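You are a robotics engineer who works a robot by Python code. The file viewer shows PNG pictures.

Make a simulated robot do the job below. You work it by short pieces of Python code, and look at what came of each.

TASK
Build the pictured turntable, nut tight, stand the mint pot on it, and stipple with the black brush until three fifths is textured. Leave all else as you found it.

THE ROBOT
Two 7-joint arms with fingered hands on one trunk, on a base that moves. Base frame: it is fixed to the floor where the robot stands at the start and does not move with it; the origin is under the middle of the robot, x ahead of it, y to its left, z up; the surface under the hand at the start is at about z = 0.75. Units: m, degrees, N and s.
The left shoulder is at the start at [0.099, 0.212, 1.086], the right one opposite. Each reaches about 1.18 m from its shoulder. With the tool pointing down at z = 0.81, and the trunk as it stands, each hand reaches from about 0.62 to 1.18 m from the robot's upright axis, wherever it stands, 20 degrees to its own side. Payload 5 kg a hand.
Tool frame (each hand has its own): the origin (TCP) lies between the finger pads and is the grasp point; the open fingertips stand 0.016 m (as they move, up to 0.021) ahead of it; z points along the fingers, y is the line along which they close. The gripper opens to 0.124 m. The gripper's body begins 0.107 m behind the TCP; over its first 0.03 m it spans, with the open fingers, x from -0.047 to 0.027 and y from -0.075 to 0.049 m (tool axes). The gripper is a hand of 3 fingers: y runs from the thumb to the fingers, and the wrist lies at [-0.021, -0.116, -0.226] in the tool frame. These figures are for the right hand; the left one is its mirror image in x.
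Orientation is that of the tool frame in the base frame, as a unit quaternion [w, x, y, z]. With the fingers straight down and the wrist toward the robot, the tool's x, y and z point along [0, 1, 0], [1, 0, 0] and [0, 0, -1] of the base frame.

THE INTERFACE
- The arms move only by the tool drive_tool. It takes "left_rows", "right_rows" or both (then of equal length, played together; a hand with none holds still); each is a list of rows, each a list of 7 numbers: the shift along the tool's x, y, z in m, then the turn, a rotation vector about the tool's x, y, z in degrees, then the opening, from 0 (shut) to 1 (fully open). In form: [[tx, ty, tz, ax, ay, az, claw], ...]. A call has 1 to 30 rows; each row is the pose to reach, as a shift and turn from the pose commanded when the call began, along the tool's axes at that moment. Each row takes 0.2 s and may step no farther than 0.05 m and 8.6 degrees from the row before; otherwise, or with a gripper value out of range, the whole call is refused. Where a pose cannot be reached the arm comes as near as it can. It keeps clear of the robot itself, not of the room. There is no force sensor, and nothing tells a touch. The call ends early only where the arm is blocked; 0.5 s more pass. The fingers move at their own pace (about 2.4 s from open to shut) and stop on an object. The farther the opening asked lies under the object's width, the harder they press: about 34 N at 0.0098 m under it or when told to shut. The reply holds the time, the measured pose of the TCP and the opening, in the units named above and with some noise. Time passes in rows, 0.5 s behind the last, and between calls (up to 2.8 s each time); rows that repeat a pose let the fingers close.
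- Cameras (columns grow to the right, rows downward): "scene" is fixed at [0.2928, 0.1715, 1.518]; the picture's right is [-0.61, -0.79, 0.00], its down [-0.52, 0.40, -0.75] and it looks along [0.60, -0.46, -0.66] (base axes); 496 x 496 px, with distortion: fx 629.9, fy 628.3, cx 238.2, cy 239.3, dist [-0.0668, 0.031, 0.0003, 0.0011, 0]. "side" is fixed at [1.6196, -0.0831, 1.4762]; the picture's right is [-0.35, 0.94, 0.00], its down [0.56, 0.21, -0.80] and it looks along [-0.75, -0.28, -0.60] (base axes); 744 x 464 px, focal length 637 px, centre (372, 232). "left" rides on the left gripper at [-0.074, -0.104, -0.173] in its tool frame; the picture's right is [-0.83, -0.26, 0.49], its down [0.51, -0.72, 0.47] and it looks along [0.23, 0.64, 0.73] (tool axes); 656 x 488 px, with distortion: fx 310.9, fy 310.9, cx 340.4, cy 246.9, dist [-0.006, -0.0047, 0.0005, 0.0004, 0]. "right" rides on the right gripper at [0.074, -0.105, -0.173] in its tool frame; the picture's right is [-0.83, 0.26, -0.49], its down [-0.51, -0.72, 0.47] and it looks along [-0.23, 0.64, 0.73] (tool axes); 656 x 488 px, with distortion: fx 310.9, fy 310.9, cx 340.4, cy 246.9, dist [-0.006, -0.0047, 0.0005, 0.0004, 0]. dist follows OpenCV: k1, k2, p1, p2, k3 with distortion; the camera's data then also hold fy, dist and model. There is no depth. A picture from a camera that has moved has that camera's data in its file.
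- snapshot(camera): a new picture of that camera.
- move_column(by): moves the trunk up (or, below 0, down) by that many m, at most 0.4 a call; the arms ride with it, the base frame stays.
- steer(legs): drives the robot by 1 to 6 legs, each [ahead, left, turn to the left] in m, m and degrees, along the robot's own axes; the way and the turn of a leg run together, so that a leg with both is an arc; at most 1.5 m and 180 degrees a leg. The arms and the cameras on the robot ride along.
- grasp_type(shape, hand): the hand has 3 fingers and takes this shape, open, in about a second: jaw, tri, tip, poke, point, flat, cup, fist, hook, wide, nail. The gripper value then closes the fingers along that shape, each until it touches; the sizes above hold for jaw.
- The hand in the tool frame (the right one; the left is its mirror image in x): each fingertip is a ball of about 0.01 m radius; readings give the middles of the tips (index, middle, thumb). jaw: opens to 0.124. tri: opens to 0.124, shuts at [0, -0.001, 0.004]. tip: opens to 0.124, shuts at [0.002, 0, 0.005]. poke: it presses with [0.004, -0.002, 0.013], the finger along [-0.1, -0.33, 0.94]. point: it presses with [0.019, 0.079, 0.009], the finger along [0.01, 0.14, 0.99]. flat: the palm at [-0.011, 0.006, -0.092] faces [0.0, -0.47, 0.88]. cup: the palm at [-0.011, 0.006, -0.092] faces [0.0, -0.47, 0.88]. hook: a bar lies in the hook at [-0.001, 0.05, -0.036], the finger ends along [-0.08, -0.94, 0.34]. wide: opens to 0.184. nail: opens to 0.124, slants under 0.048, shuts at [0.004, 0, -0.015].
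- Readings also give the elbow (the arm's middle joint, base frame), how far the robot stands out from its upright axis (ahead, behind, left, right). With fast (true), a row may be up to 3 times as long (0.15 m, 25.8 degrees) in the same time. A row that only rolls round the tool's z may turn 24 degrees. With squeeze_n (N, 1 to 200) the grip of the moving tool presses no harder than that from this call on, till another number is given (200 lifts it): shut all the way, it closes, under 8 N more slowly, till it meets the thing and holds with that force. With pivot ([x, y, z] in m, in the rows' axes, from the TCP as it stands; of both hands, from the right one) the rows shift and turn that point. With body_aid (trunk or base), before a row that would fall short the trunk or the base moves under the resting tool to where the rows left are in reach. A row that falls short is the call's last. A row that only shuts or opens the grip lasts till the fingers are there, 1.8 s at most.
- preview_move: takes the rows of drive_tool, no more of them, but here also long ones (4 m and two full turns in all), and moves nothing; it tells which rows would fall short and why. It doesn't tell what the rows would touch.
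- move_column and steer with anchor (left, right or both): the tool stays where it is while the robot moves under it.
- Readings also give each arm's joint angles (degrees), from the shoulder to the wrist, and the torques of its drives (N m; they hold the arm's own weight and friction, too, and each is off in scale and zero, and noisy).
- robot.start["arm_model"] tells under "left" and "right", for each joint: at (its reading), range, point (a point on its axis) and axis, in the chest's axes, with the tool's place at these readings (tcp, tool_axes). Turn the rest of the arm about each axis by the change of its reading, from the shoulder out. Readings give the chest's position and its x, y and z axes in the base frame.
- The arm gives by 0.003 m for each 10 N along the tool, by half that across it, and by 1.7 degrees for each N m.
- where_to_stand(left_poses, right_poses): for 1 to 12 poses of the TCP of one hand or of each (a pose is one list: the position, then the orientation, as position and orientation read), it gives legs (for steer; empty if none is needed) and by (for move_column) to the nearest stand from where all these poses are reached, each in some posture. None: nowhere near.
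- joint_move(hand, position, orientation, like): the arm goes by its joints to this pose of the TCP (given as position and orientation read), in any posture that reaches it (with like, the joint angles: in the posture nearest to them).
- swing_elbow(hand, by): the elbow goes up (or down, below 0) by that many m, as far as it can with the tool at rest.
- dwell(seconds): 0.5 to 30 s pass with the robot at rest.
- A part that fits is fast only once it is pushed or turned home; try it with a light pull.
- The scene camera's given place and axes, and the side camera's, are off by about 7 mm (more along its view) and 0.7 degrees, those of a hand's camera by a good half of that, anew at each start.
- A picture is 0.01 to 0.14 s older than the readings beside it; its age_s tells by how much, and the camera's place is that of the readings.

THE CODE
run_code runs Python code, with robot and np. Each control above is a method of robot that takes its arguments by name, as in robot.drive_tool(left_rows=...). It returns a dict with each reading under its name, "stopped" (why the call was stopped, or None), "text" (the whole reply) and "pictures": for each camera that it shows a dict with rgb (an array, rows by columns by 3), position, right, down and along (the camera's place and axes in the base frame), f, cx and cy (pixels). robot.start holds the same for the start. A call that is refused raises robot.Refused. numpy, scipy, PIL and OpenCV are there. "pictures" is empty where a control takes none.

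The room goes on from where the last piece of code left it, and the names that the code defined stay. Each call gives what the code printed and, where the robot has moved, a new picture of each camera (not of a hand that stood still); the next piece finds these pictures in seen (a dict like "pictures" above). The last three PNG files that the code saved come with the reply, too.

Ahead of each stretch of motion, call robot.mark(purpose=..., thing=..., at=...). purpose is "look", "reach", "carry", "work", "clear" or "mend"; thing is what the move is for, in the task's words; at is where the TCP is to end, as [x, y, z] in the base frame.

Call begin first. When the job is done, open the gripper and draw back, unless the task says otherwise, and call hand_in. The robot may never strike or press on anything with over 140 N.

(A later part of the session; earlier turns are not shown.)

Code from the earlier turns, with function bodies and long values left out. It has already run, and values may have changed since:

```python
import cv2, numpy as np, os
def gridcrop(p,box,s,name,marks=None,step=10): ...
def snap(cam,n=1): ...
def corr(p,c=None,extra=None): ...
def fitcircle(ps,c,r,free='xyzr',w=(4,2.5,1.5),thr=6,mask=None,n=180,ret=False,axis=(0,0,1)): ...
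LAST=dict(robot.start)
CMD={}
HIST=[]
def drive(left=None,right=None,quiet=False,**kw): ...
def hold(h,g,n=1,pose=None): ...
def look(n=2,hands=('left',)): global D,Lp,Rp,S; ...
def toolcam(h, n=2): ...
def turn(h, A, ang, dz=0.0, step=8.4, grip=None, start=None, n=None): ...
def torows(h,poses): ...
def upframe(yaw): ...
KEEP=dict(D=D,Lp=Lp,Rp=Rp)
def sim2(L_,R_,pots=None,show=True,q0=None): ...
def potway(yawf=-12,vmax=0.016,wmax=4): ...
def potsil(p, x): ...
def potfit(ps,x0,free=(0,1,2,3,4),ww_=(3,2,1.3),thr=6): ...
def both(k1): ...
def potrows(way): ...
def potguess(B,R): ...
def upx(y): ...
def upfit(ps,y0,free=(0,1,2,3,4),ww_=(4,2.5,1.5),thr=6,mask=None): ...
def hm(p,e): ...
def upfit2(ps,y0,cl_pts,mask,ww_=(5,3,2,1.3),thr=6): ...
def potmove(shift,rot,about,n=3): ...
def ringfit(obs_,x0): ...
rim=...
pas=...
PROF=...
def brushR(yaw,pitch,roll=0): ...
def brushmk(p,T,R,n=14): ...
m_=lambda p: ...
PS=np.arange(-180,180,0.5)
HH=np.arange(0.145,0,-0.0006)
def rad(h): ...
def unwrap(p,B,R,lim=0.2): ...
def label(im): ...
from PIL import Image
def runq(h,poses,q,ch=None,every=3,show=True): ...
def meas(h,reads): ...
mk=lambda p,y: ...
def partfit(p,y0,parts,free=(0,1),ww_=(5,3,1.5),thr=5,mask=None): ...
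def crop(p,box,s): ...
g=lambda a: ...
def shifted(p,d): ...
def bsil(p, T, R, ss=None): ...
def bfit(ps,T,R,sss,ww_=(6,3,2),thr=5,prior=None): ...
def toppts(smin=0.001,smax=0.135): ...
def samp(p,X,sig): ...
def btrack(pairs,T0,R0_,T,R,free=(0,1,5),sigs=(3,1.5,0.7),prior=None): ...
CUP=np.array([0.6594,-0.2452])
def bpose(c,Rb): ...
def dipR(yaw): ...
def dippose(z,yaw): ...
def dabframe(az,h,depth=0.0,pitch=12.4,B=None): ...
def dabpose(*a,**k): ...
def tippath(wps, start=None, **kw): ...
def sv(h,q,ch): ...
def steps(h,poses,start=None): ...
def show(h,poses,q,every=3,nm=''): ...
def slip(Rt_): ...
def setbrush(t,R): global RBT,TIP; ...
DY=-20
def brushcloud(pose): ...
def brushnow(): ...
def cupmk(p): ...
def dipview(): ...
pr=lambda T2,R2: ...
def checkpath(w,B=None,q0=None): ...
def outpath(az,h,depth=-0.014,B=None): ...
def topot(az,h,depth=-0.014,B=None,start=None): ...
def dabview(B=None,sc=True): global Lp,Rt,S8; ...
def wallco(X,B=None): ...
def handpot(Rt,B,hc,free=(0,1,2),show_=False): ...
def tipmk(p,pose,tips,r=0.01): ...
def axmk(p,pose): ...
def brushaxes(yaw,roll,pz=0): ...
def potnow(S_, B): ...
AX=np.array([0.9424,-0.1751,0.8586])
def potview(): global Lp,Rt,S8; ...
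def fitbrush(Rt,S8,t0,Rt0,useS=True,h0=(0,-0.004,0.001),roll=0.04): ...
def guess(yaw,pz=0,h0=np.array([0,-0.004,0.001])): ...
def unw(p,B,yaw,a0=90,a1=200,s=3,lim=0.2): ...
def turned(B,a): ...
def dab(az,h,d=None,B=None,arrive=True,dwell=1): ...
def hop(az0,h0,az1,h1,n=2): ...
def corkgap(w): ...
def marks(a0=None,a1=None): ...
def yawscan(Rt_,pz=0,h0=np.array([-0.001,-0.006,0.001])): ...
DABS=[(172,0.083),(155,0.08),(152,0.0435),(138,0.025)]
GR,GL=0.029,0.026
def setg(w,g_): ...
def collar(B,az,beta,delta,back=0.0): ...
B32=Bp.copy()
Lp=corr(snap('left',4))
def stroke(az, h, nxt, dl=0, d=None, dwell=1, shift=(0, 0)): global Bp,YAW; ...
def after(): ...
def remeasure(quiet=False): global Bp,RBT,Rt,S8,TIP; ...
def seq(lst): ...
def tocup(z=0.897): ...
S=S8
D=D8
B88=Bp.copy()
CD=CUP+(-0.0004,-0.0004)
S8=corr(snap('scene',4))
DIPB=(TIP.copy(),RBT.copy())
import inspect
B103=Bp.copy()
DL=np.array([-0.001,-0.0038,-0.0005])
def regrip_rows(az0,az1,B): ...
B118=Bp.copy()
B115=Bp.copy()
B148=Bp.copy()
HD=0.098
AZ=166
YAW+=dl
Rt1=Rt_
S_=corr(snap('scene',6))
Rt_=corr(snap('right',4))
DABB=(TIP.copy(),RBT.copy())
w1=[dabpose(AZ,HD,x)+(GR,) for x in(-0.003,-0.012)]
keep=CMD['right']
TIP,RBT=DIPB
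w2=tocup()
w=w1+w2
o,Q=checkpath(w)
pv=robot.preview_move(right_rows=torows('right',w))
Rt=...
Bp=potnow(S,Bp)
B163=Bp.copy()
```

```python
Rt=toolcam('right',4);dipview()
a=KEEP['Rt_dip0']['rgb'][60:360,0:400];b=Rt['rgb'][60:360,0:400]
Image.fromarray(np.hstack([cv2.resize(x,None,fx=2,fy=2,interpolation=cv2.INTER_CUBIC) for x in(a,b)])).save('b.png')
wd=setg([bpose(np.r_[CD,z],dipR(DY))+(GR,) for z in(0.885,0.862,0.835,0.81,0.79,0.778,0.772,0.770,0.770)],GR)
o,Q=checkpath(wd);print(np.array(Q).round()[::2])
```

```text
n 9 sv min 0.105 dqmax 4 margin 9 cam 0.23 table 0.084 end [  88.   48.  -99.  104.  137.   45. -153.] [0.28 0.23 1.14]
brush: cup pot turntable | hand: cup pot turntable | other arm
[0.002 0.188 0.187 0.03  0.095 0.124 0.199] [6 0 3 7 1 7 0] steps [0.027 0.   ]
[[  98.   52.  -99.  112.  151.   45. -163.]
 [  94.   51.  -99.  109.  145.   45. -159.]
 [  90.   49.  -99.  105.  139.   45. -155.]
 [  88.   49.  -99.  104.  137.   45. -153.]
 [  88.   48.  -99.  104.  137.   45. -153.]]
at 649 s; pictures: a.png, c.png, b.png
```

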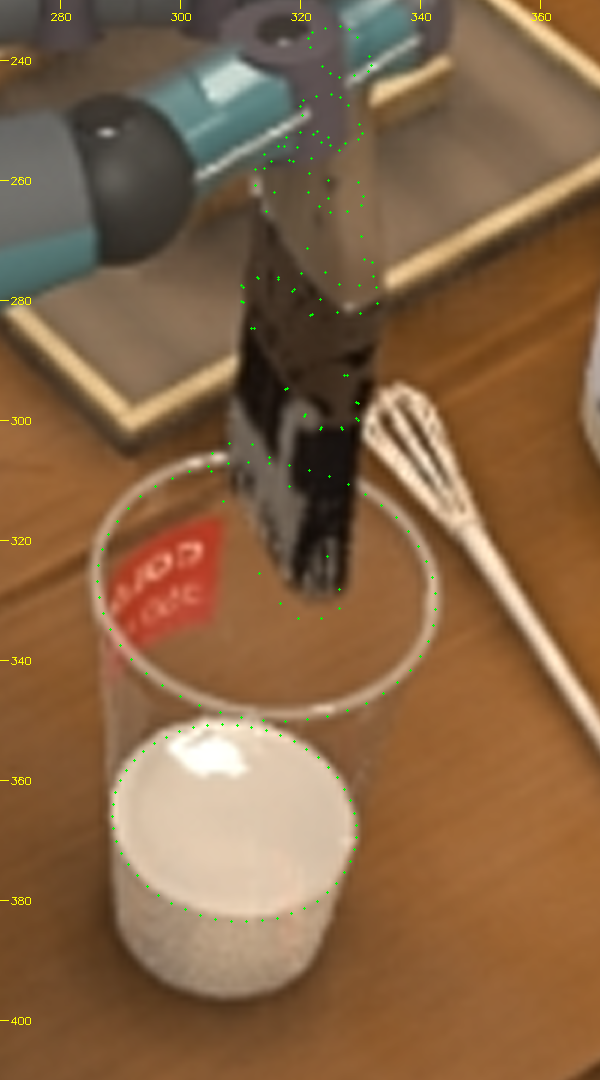

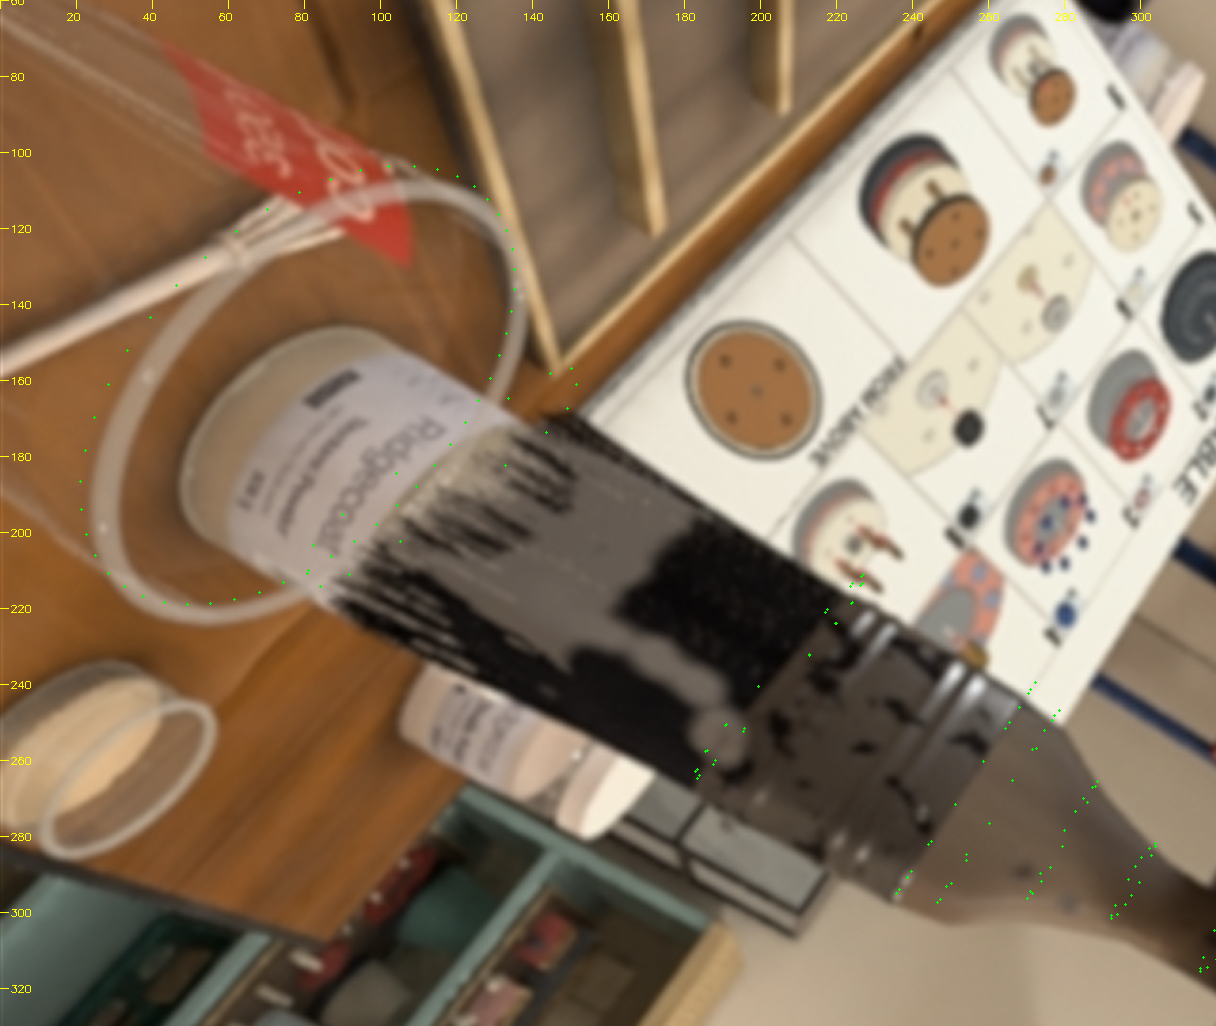

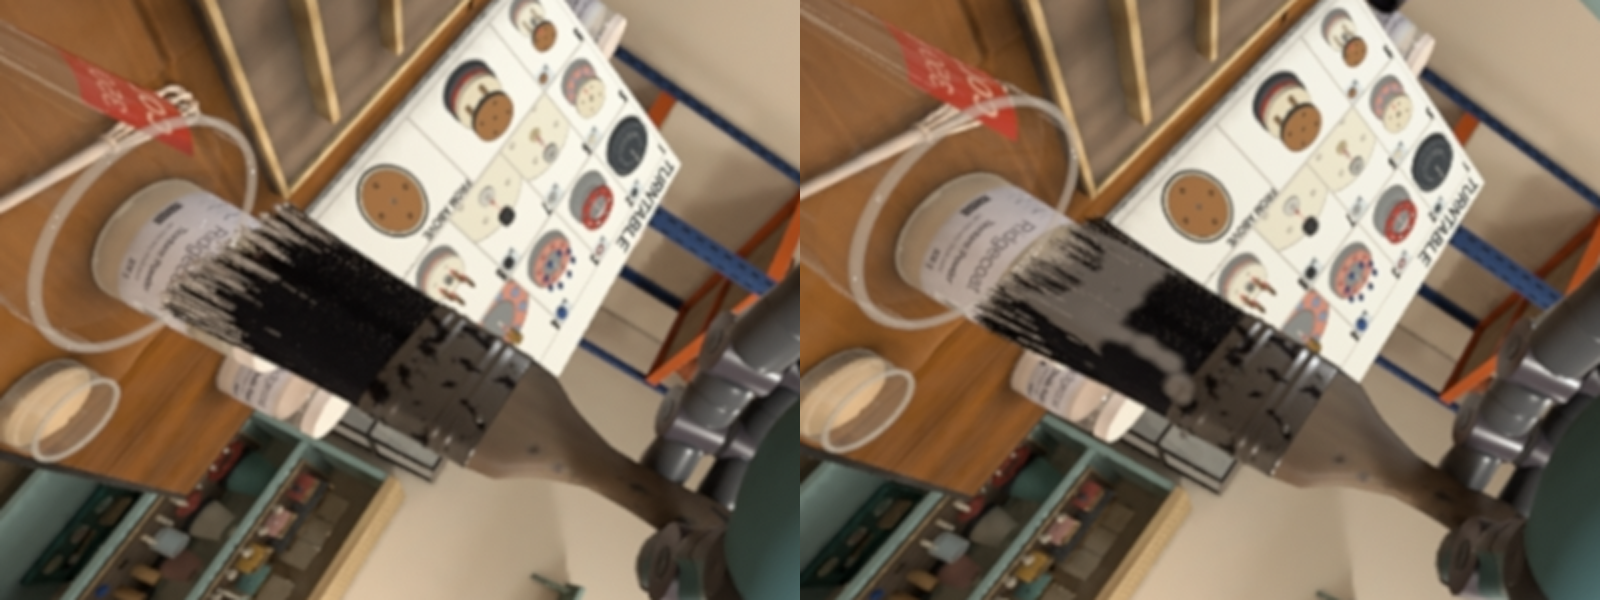

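```python
def mosaic(views):
    M=np.zeros((len(HH),len(PS),3),np.uint8);Wt=np.zeros(M.shape[:2])
    for p,B,y,a0,a1 in views:
        im,ok,c=unwrap(p,B,upframe(y),0.12);sel=((PS-a0)%360<(a1-a0)%360)[None]&ok
        m=sel&(c>Wt);M[m]=im[m];Wt[m]=c[m]
    return M,Wt
V=[(KEEP['S_32'],B32,31.8,135,186),(KEEP['S_88'],B88,88,103,135),(KEEP['S_103'],B103,103,88,103),(KEEP['S_115'],B115,115,68,88),(KEEP['S_148'],B148,150,50,68),(KEEP['S_163'],B163,164.5,-62,50),
   (KEEP['D_103'],B103,103,-150,-62),(KEEP['L_115'],B115+DL,115,186,210),(KEEP['D_118'],B118,118,186,210)]
M,Wt=mosaic(V);Image.fromarray(cv2.resize(label(M),None,fx=2.2,fy=2.2,interpolation=cv2.INTER_CUBIC)).save('a.png')
Image.fromarray(cv2.resize(np.vstack([label(unwrap(p,B,upframe(y),0.12)[0]) for p,B,y in[(KEEP['L_115'],B115+DL,115),(KEEP['L_163'],B163+DL,164.5),(KEEP['D_118'],B118,118),(KEEP['D_163'],B163,164.5)]]),None,fx=2.0,fy=1.4)).save('b.png')
```

```text
at 649 s; pictures: a.png, b.png
```

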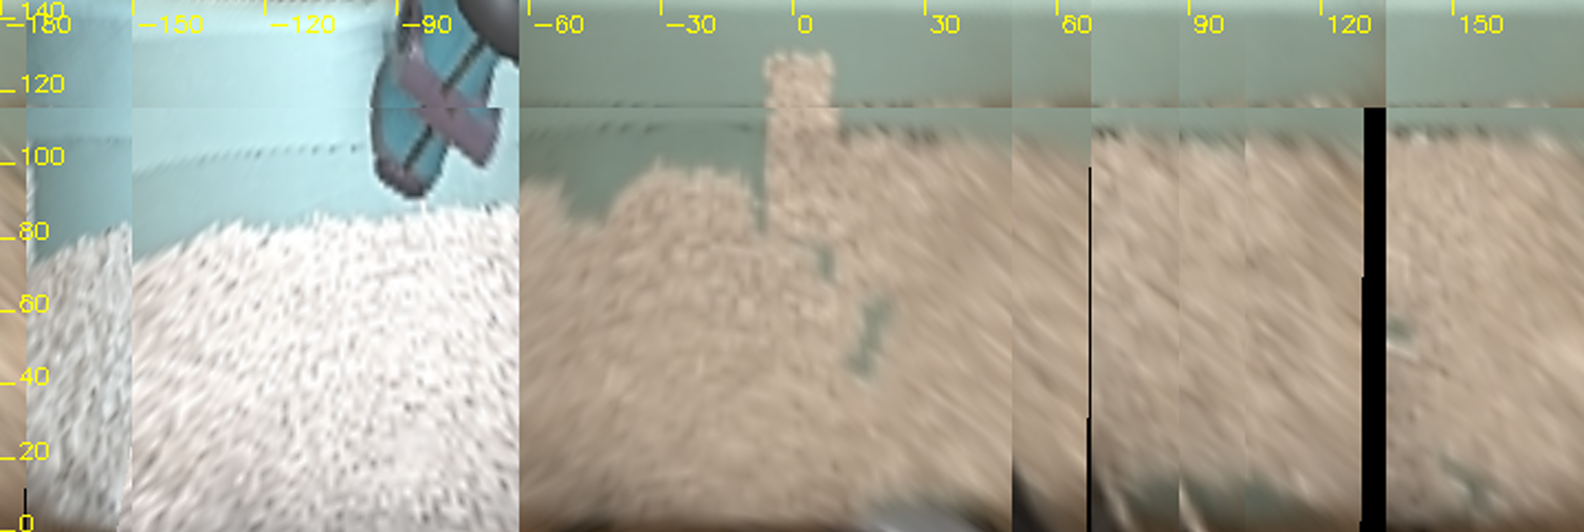

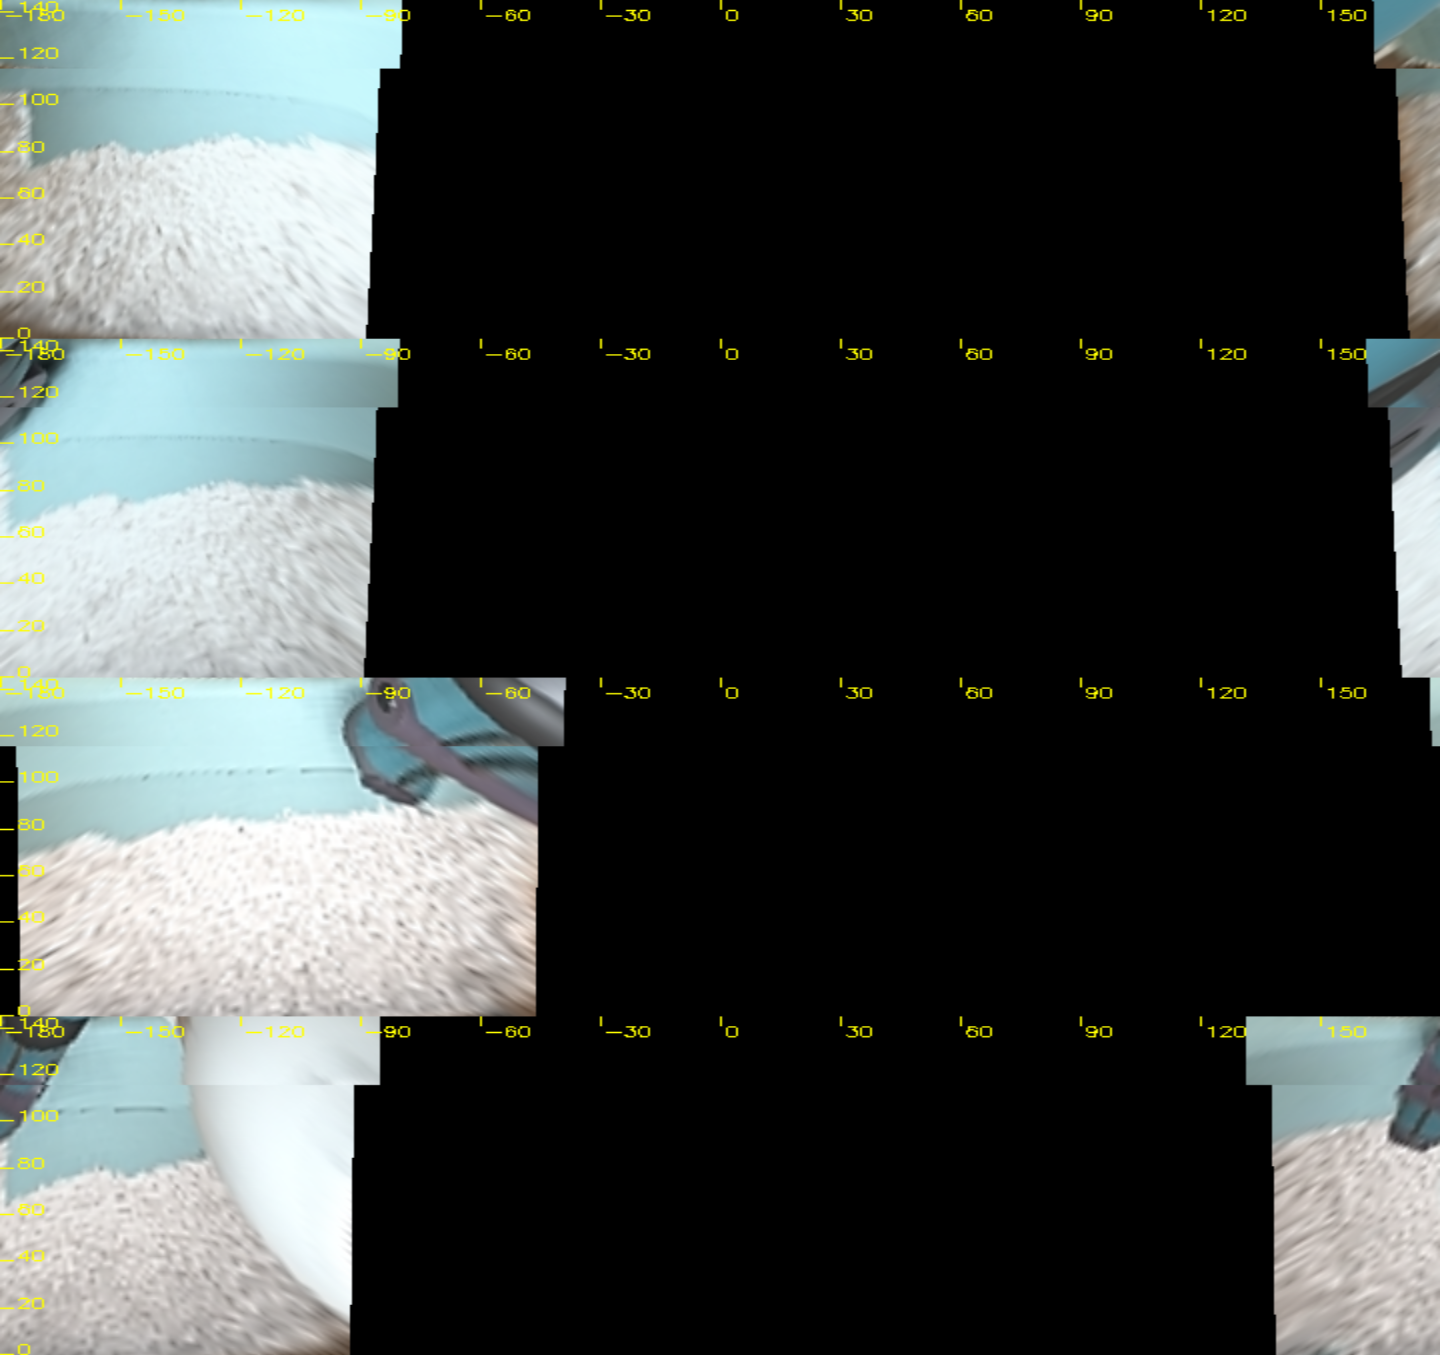

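```python
robot.mark(purpose='work',thing='dip the black brush in the paste',at=[float(x) for x in wd[-1][0]])
r=drive(right=wd,squeeze_n=30)
look(4,());Rt=toolcam('right',3);dipview()
wu=[bpose(np.r_[CD,z],dipR(DY))+(GR,) for z in(0.776,0.785,0.795,0.805,0.815,0.83,0.85,0.872,0.895)]
keepB=(TIP,RBT);TIP,RBT=DABB
HD=0.1105
wp=setg(topot(180.5,HD,-0.018,start=wu[-1][:2]),GR)
o,Q=checkpath(wu+wp);print(np.array(Q).round()[8::2]);print(o.round(3)[8::2])
```

```text
right: cmd [ 0.6645 -0.2459  0.929 ] meas-cmd mm [-1.2  2.  -0.5] rot [ 0.1 -0.1  0.1] w 0.0066 elbow [0.28 0.22 1.15]
 n 26 sv min 0.099 dqmax 10 margin 11 cam 0.21 table 0.052 end [ 64.  38. -82.  94.  96.  86. -47.] [0.35 0.27 0.99]
brush: cup pot turntable | hand: cup pot turntable | other arm
[0.002 0.015 0.086 0.032 0.094 0.127 0.199] [ 4 25 25 24  6  0  8] steps [0.026 6.729]
[[ 103.   52. -103.  113.  152.   46. -161.]
 [  99.   55.  -98.  115.  146.   45. -151.]
 [  93.   57.  -92.  115.  133.   45. -133.]
 [  86.   59.  -88.  115.  120.   48. -114.]
 [  80.   59.  -86.  113.  110.   54.  -97.]
 [  75.   57.  -86.  110.  102.   62.  -81.]
 [  71.   54.  -85.  106.   98.   71.  -68.]
 [  67.   48.  -84.  101.   96.   79.  -57.]
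 [  64.   40.  -83.   95.   96.   85.  -48.]]
[[0.021 0.19  0.203 0.149 0.103 0.211 0.199]
 [0.039 0.176 0.188 0.172 0.123 0.241 0.206]
 [0.043 0.148 0.172 0.173 0.15  0.262 0.224]
 [0.047 0.127 0.163 0.16  0.174 0.272 0.248]
 [0.058 0.11  0.156 0.14  0.193 0.267 0.273]
 [0.074 0.095 0.144 0.115 0.203 0.252 0.273]
 [0.081 0.079 0.123 0.085 0.204 0.229 0.273]
 [0.078 0.058 0.101 0.053 0.192 0.195 0.273]
 [0.056 0.024 0.086 0.032 0.16  0.148 0.265]]
at 652 s; pictures: scene, right, side, a.png, b.png, c.png
```

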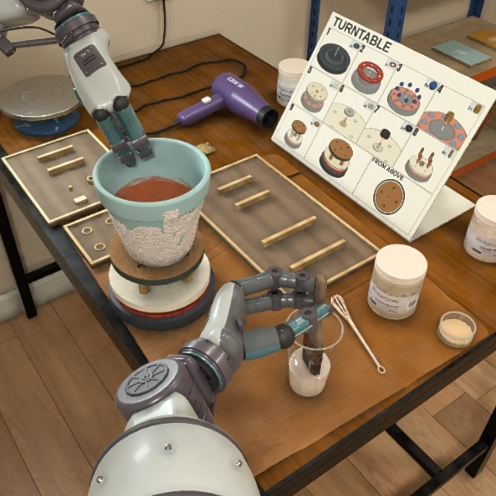

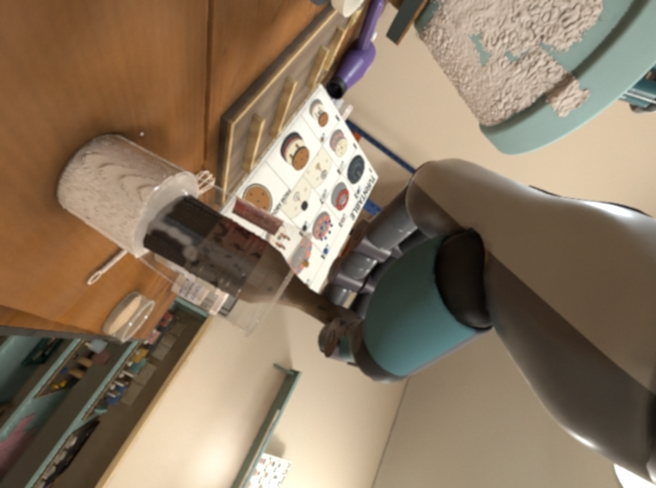

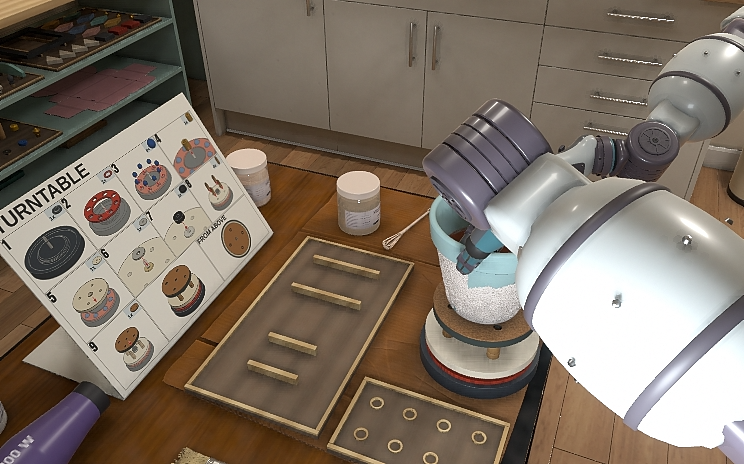

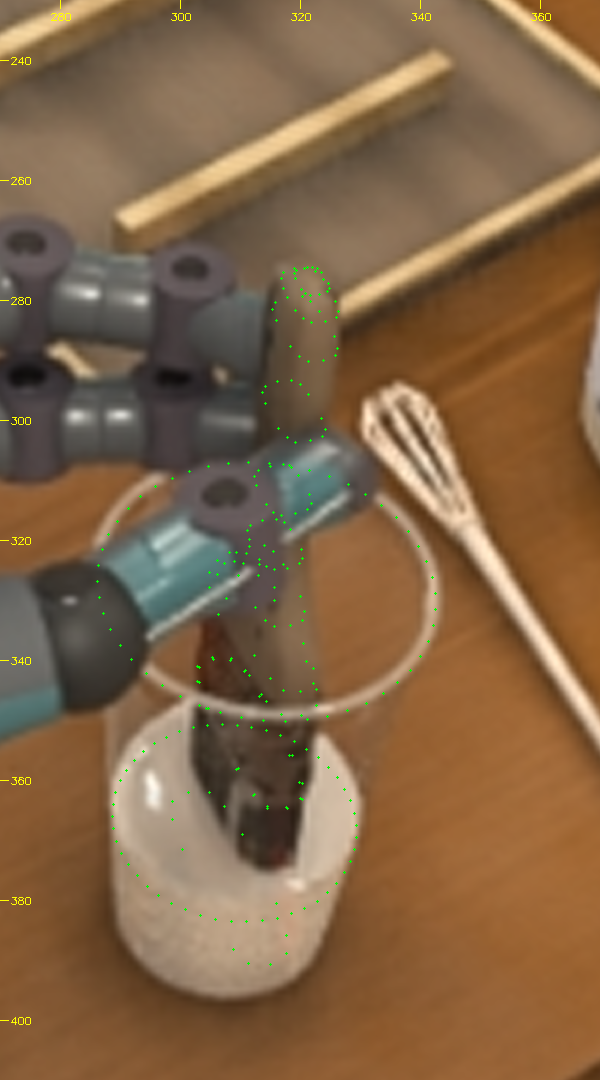

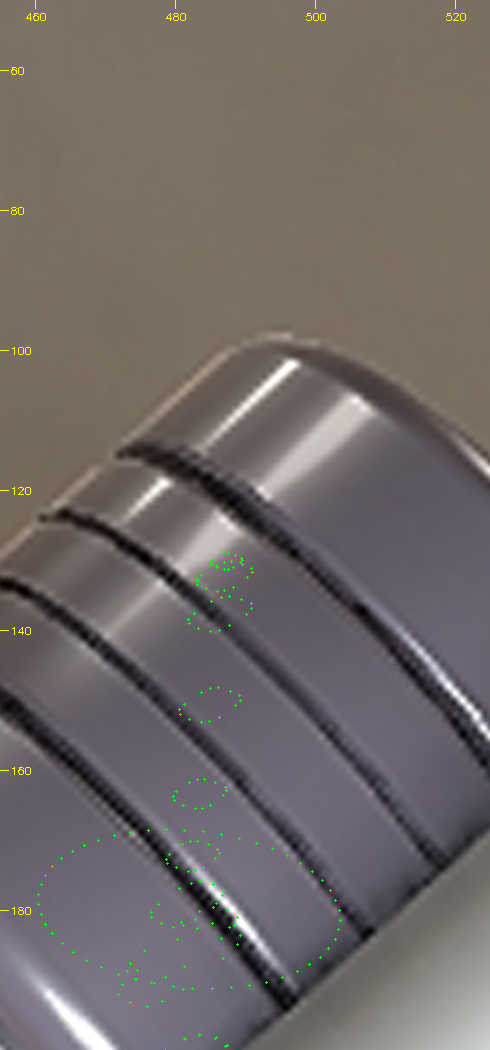

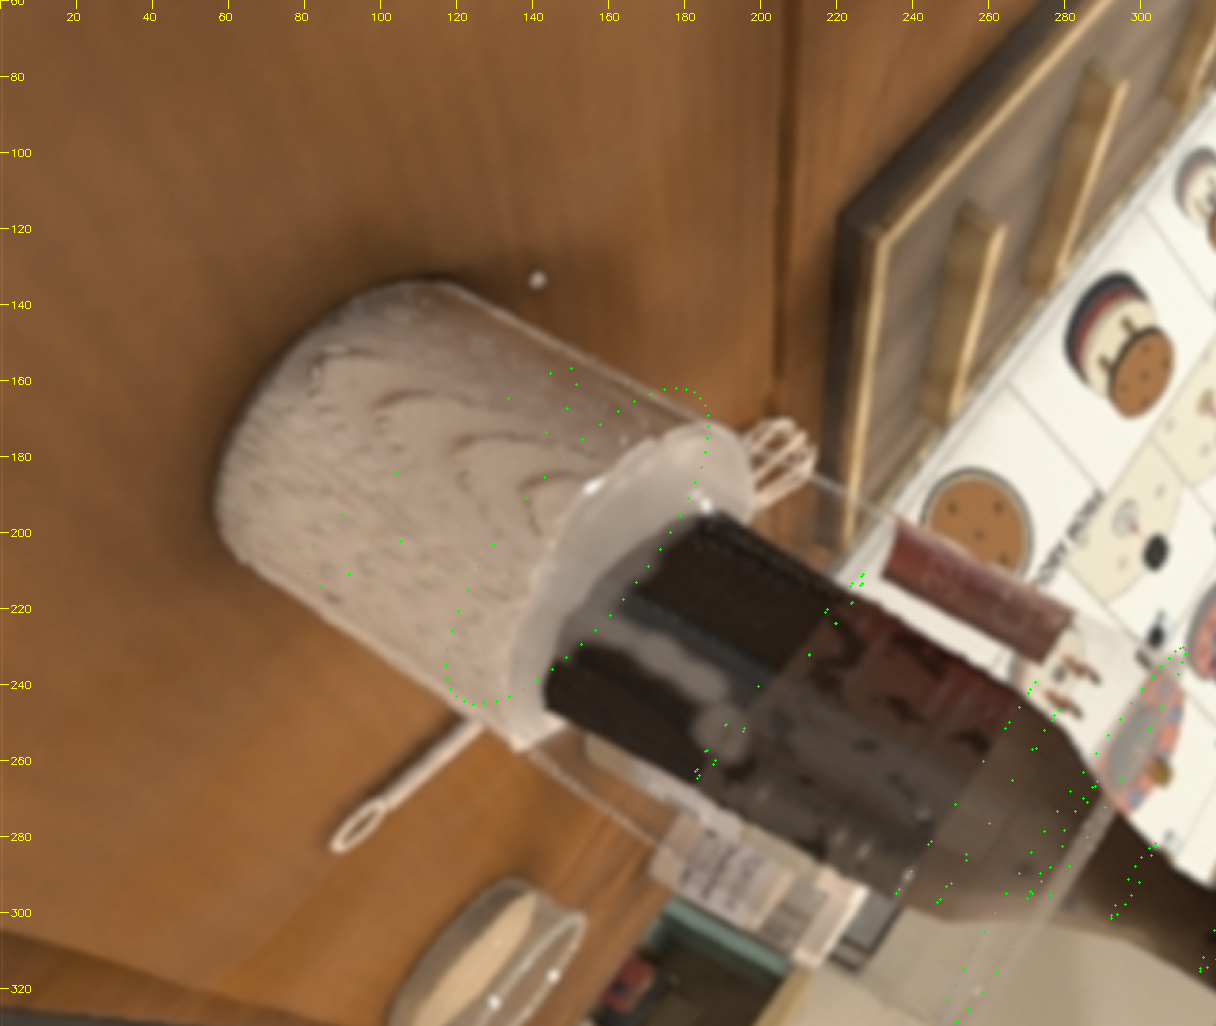

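```python
pv=robot.preview_move(right_rows=torows('right',wu+wp));print(pv['text'].split('\n')[0])
if 'every row is in reach' in pv['text']:
    robot.mark(purpose='carry',thing='the black brush, to the mint pot',at=[float(x) for x in wp[-1][0]])
    r=drive(right=wu+wp,squeeze_n=30);print(LAST['right_joint angles'])
    after()
```

```text
every row is in reach
right: cmd [ 0.6912 -0.1751  0.9413] meas-cmd mm [ 0.2  0.4 -0.4] rot [-0.  -0.1  0. ] w 0.0069 elbow [0.35 0.26 1.  ]
[65.8, 38.4, -85.0, 93.6, 96.9, 87.8, -46.4]
tip [158.  -4.   3.] yaw 1.0 (scan 0.6) res 0.48 n 41 w 0.0069 pot [ 0.9395 -0.1743]
True left w 0.0048 cork [ 0.9427 -0.1712] YAW 163.0 t 657.3
at 658 s; pictures: scene, right, side, b.png, c.png, a.png
```

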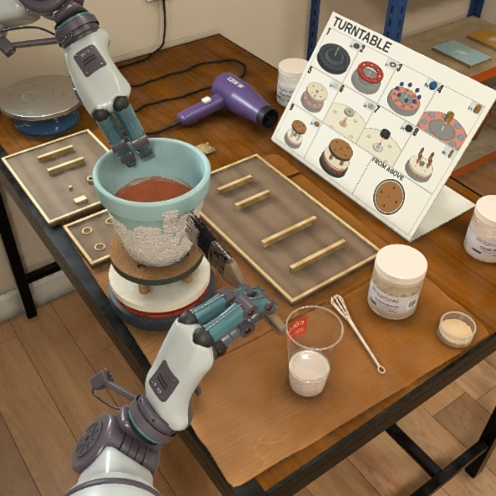

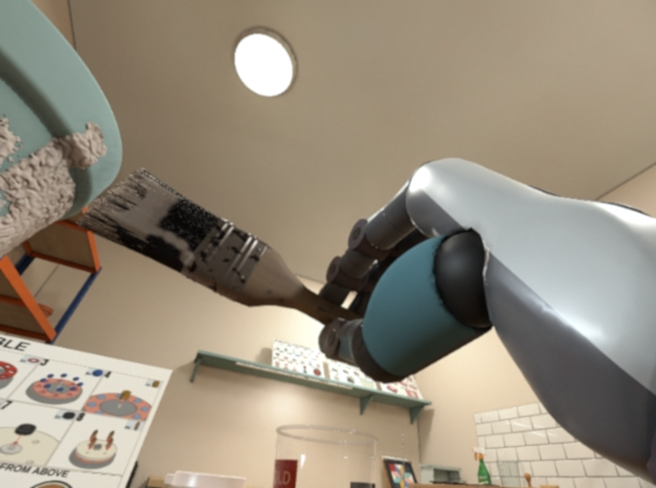

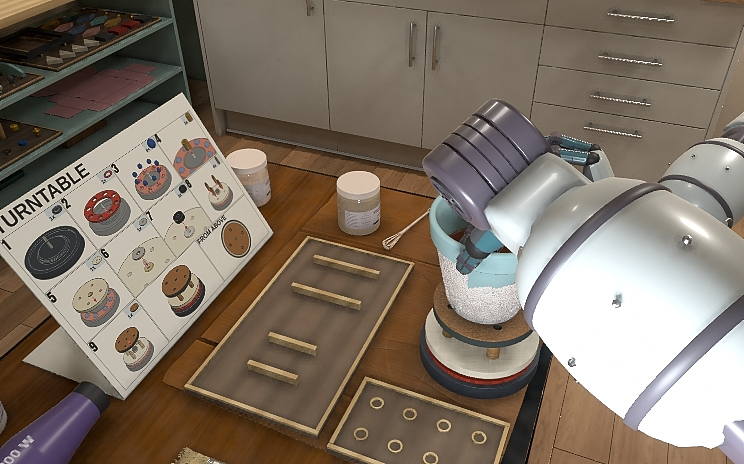

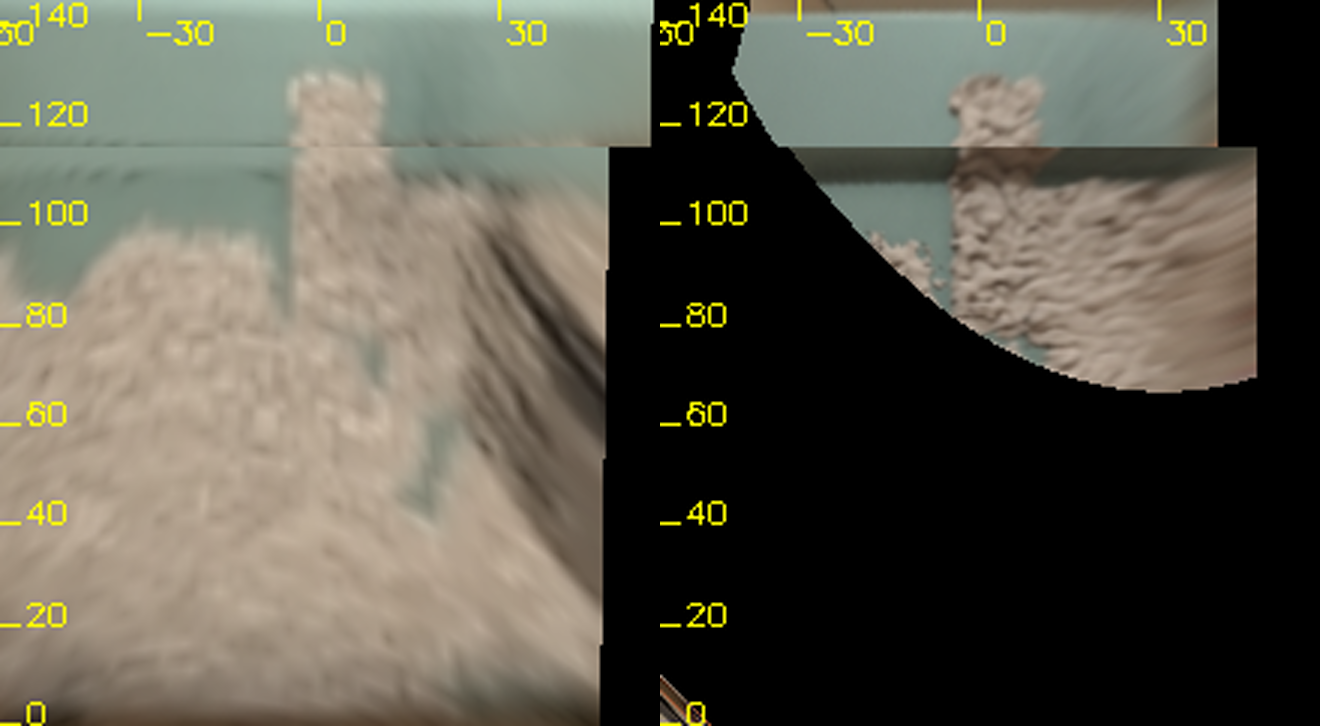

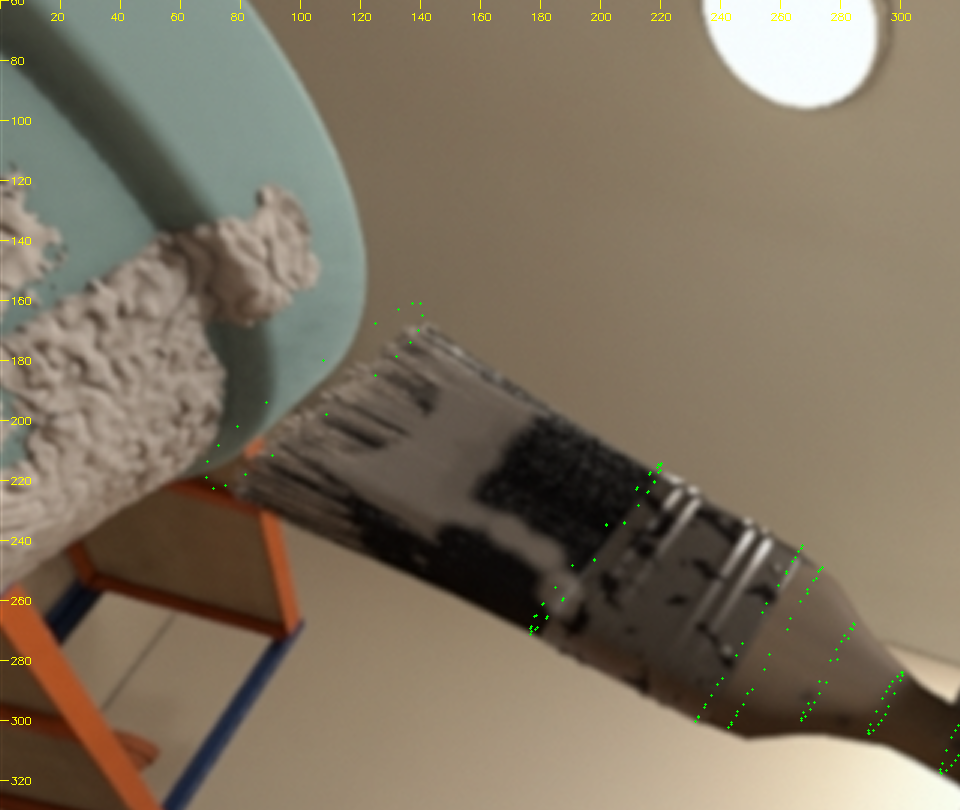

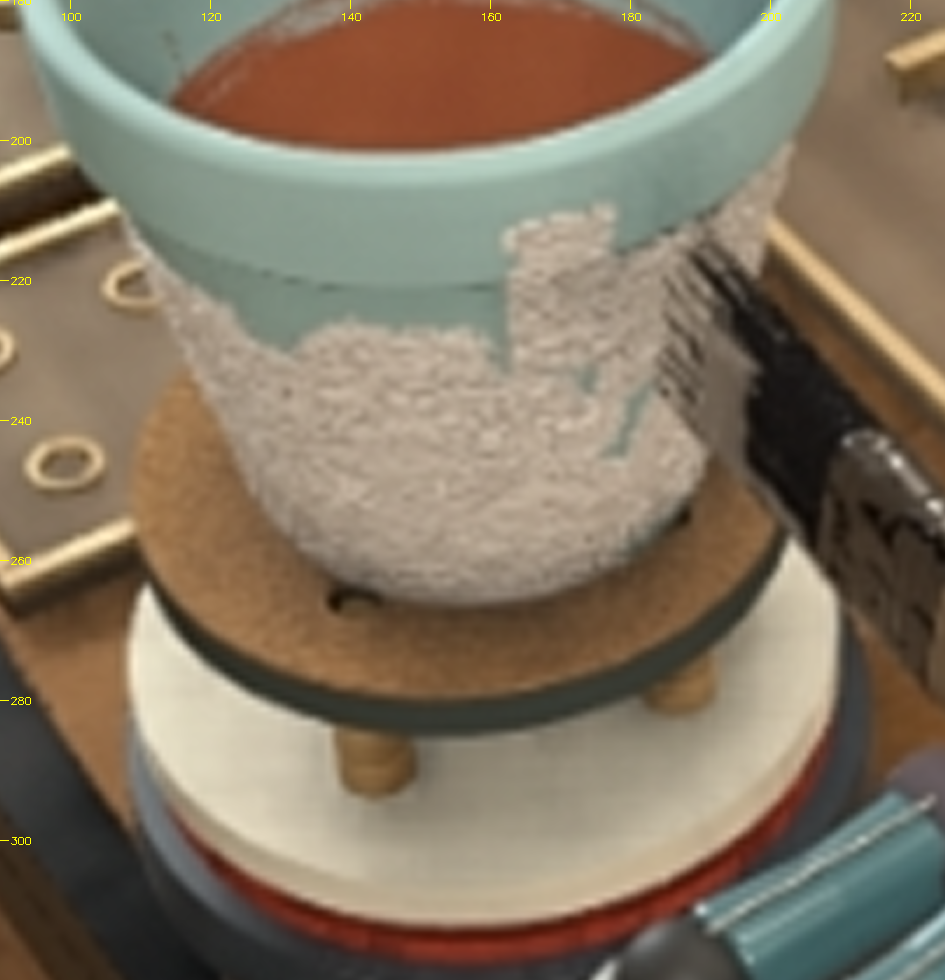

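```python
def hstroke(az,h,nxt,dl=0,d=0.004,shift=(0,0)):
    global YAW,Bp
    w=[dabpose(az,h,x)+(GR,) for x in(-0.012,-0.005,0.0,d,d,-0.004,-0.014)];B1=turned(Bp,dl)+np.r_[shift,0]
    if nxt:
        n=3 if abs(nxt[0]-az)<8 else 4
        w+=setg(tippath([dabframe(nxt[0],nxt[1],-0.017,B=B1)],start=w[-1][:2],n=n),GR)
    if dl:
        wl=turn('left',AX,dl,n=n);wl=[(p+np.r_[shift,0]*(i+1)/n,R,g_) for i,(p,R,g_) in enumerate(wl)]
        r=drive(left=setg(hold('left',GL,len(w)-n)+wl,GL),right=w,squeeze_n=30,quiet=True)
    else: r=drive(right=w,squeeze_n=30,quiet=True)
    DABS.append((az-YAW,h));YAW+=dl;Bp=B1;return r
robot.mark(purpose='work',thing='stipple the mint pot with the black brush',at=[float(x) for x in dabpose(165,HD,-0.017)[0]])
hstroke(180.3,HD,(165,HD-0.002),dl=13)
after()
```

```text
tip [157.8   0.8   3. ] yaw 2.7 (scan 2.2) res 0.36 n 37 w 0.0067 pot [ 0.9403 -0.1748]
True left w 0.0055 cork [ 0.9428 -0.1717] YAW 176.0 t 660.8
at 662 s; pictures: scene, right, left, side, b.png, c.png, a.png
```

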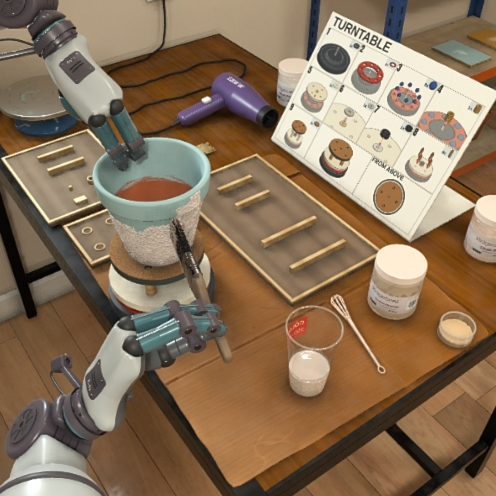

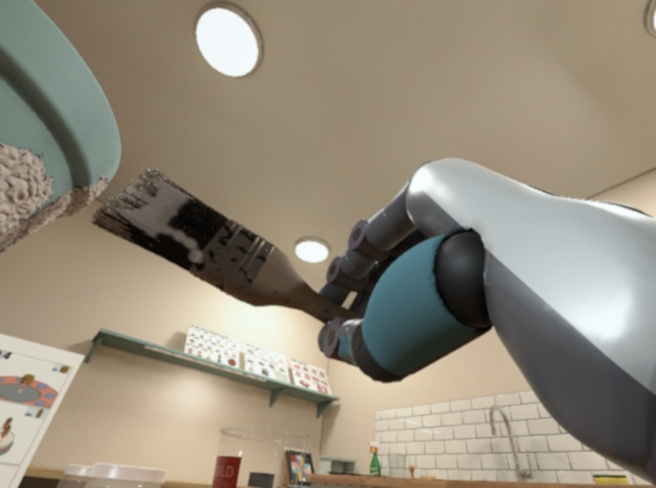

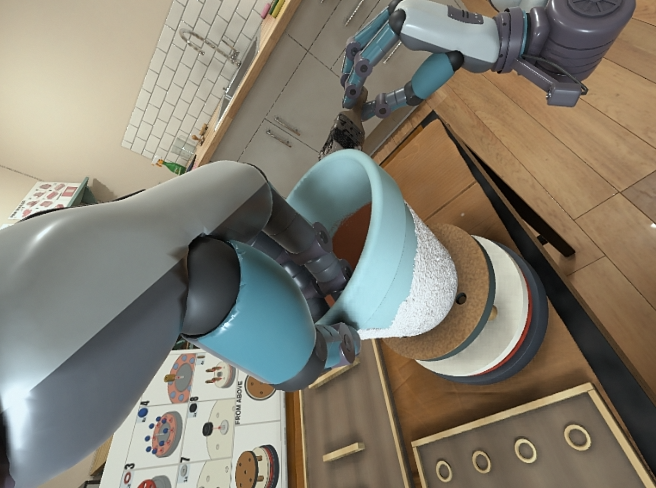

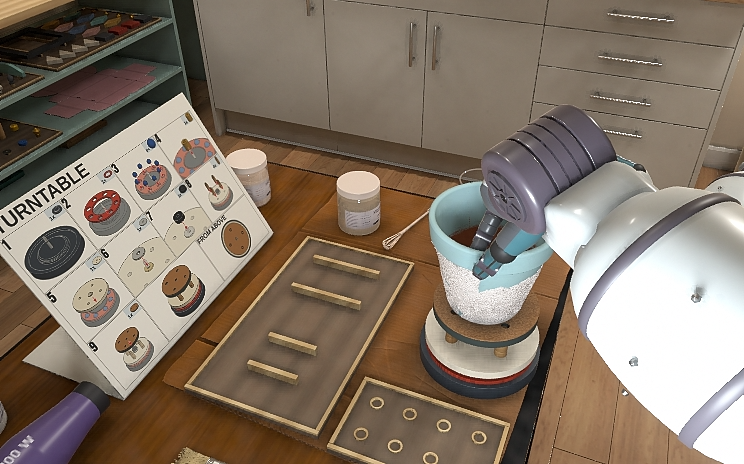

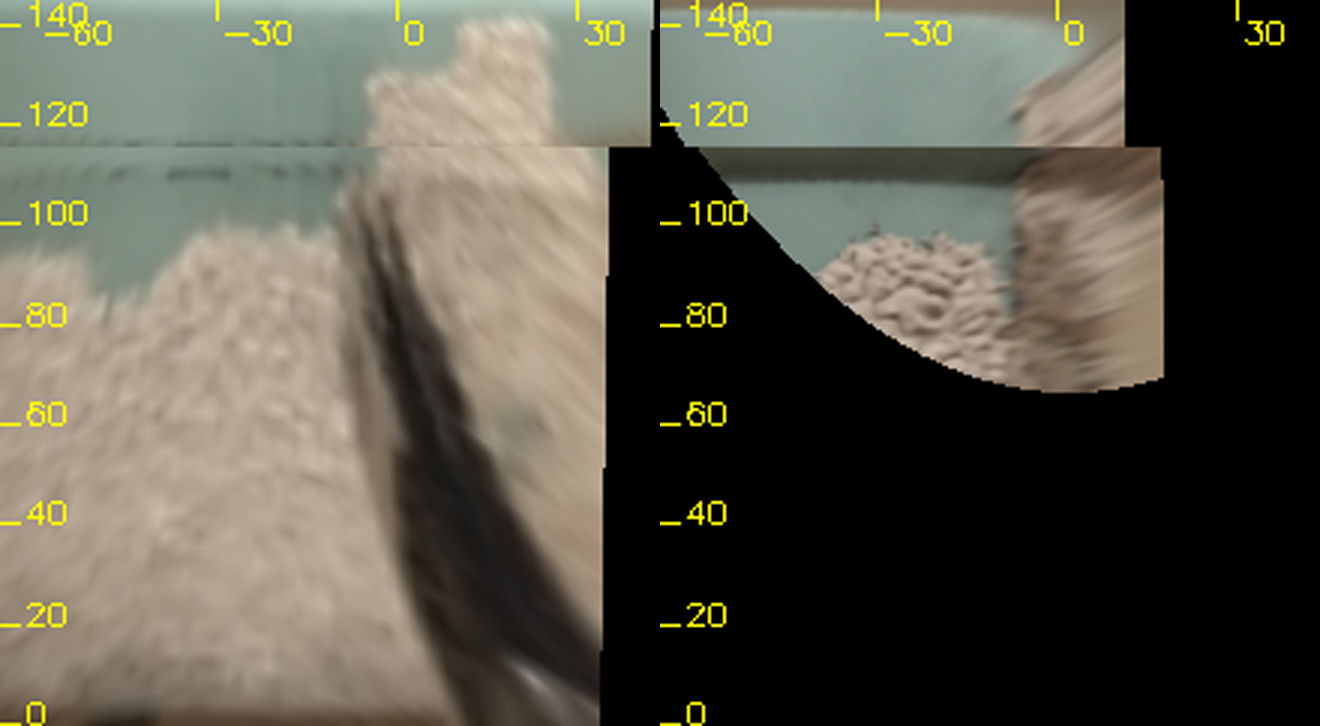

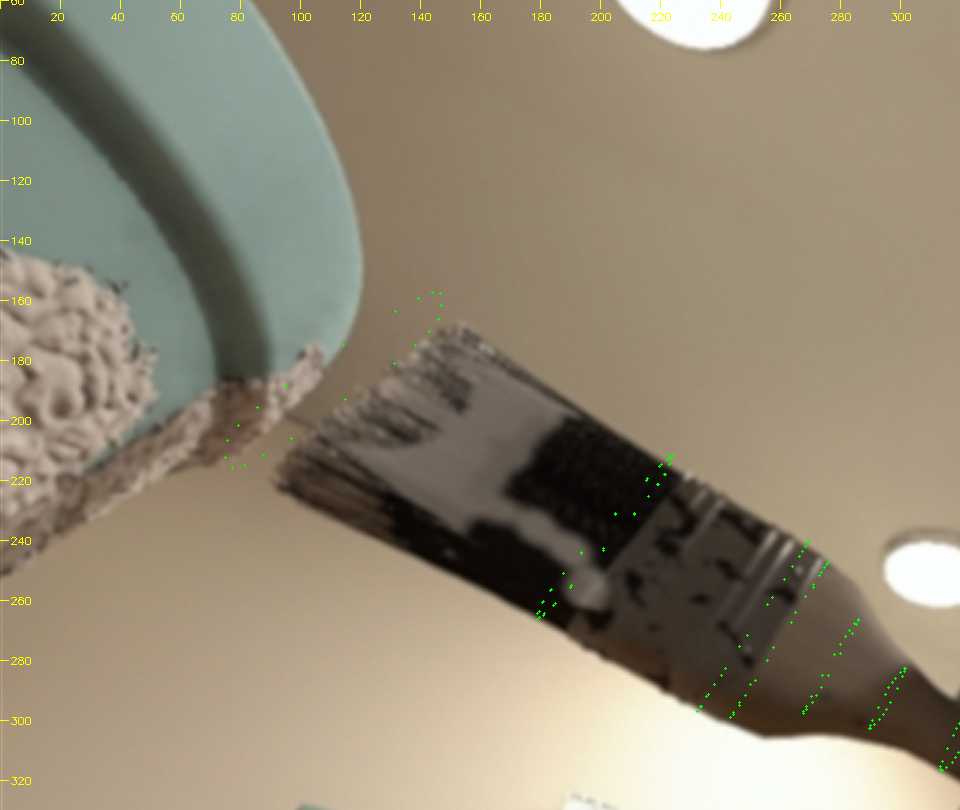

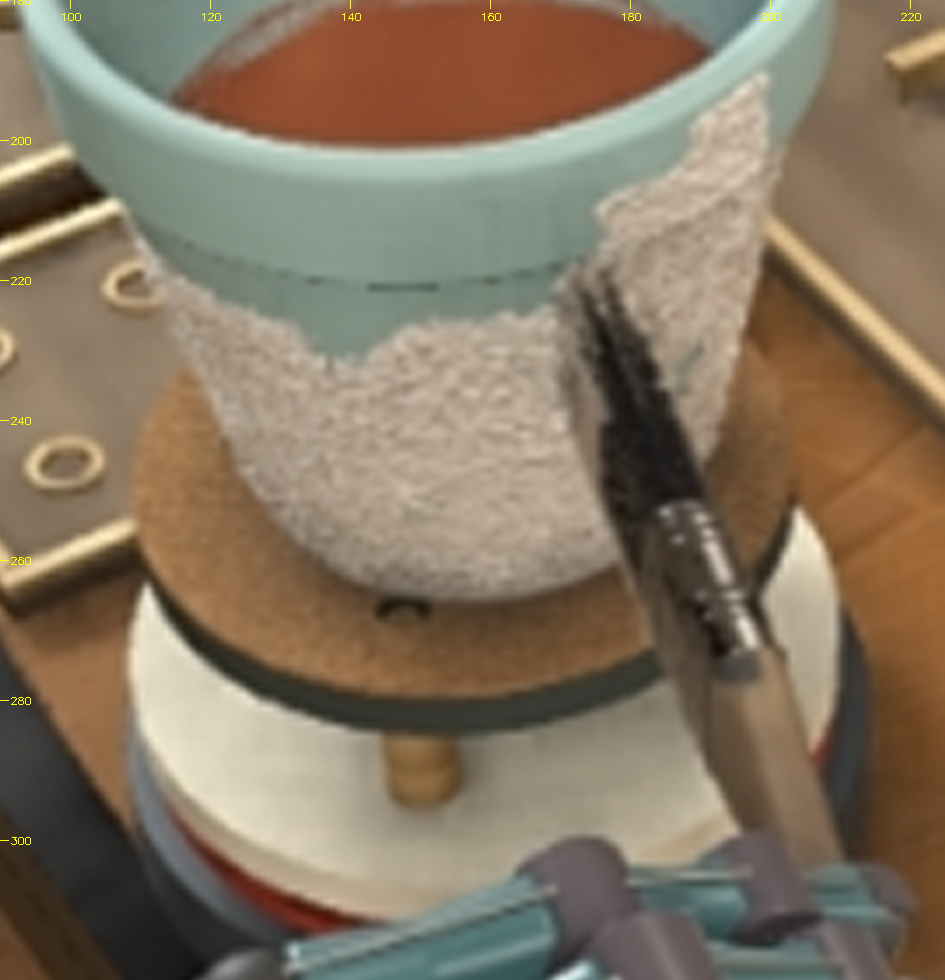

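```python
print(PROF)
a=KEEP['R_148']['rgb'][140:370,60:400];b=Rt['rgb'][140:370,60:400]
Image.fromarray(np.vstack([cv2.resize((255*(x/255.)**0.6).astype(np.uint8),None,fx=3.5,fy=3.5,interpolation=cv2.INTER_CUBIC) for x in(a,b)])).save('b.png')
T,R=brushnow();gridcrop(S8,(150,200,250,380),6,'a.png',brushmk(S8,T,R),step=20)
```

```text
[[0.     0.0265 0.008 ]
 [0.056  0.0225 0.0065]
 [0.056  0.023  0.007 ]
 [0.09   0.023  0.007 ]
 [0.096  0.021  0.006 ]
 [0.108  0.012  0.0055]
 [0.122  0.0072 0.005 ]
 [0.14   0.0072 0.005 ]
 [0.165  0.009  0.005 ]
 [0.19   0.0095 0.005 ]
 [0.2    0.008  0.0045]
 [0.204  0.004  0.003 ]]
at 662 s; pictures: b.png, a.png
```

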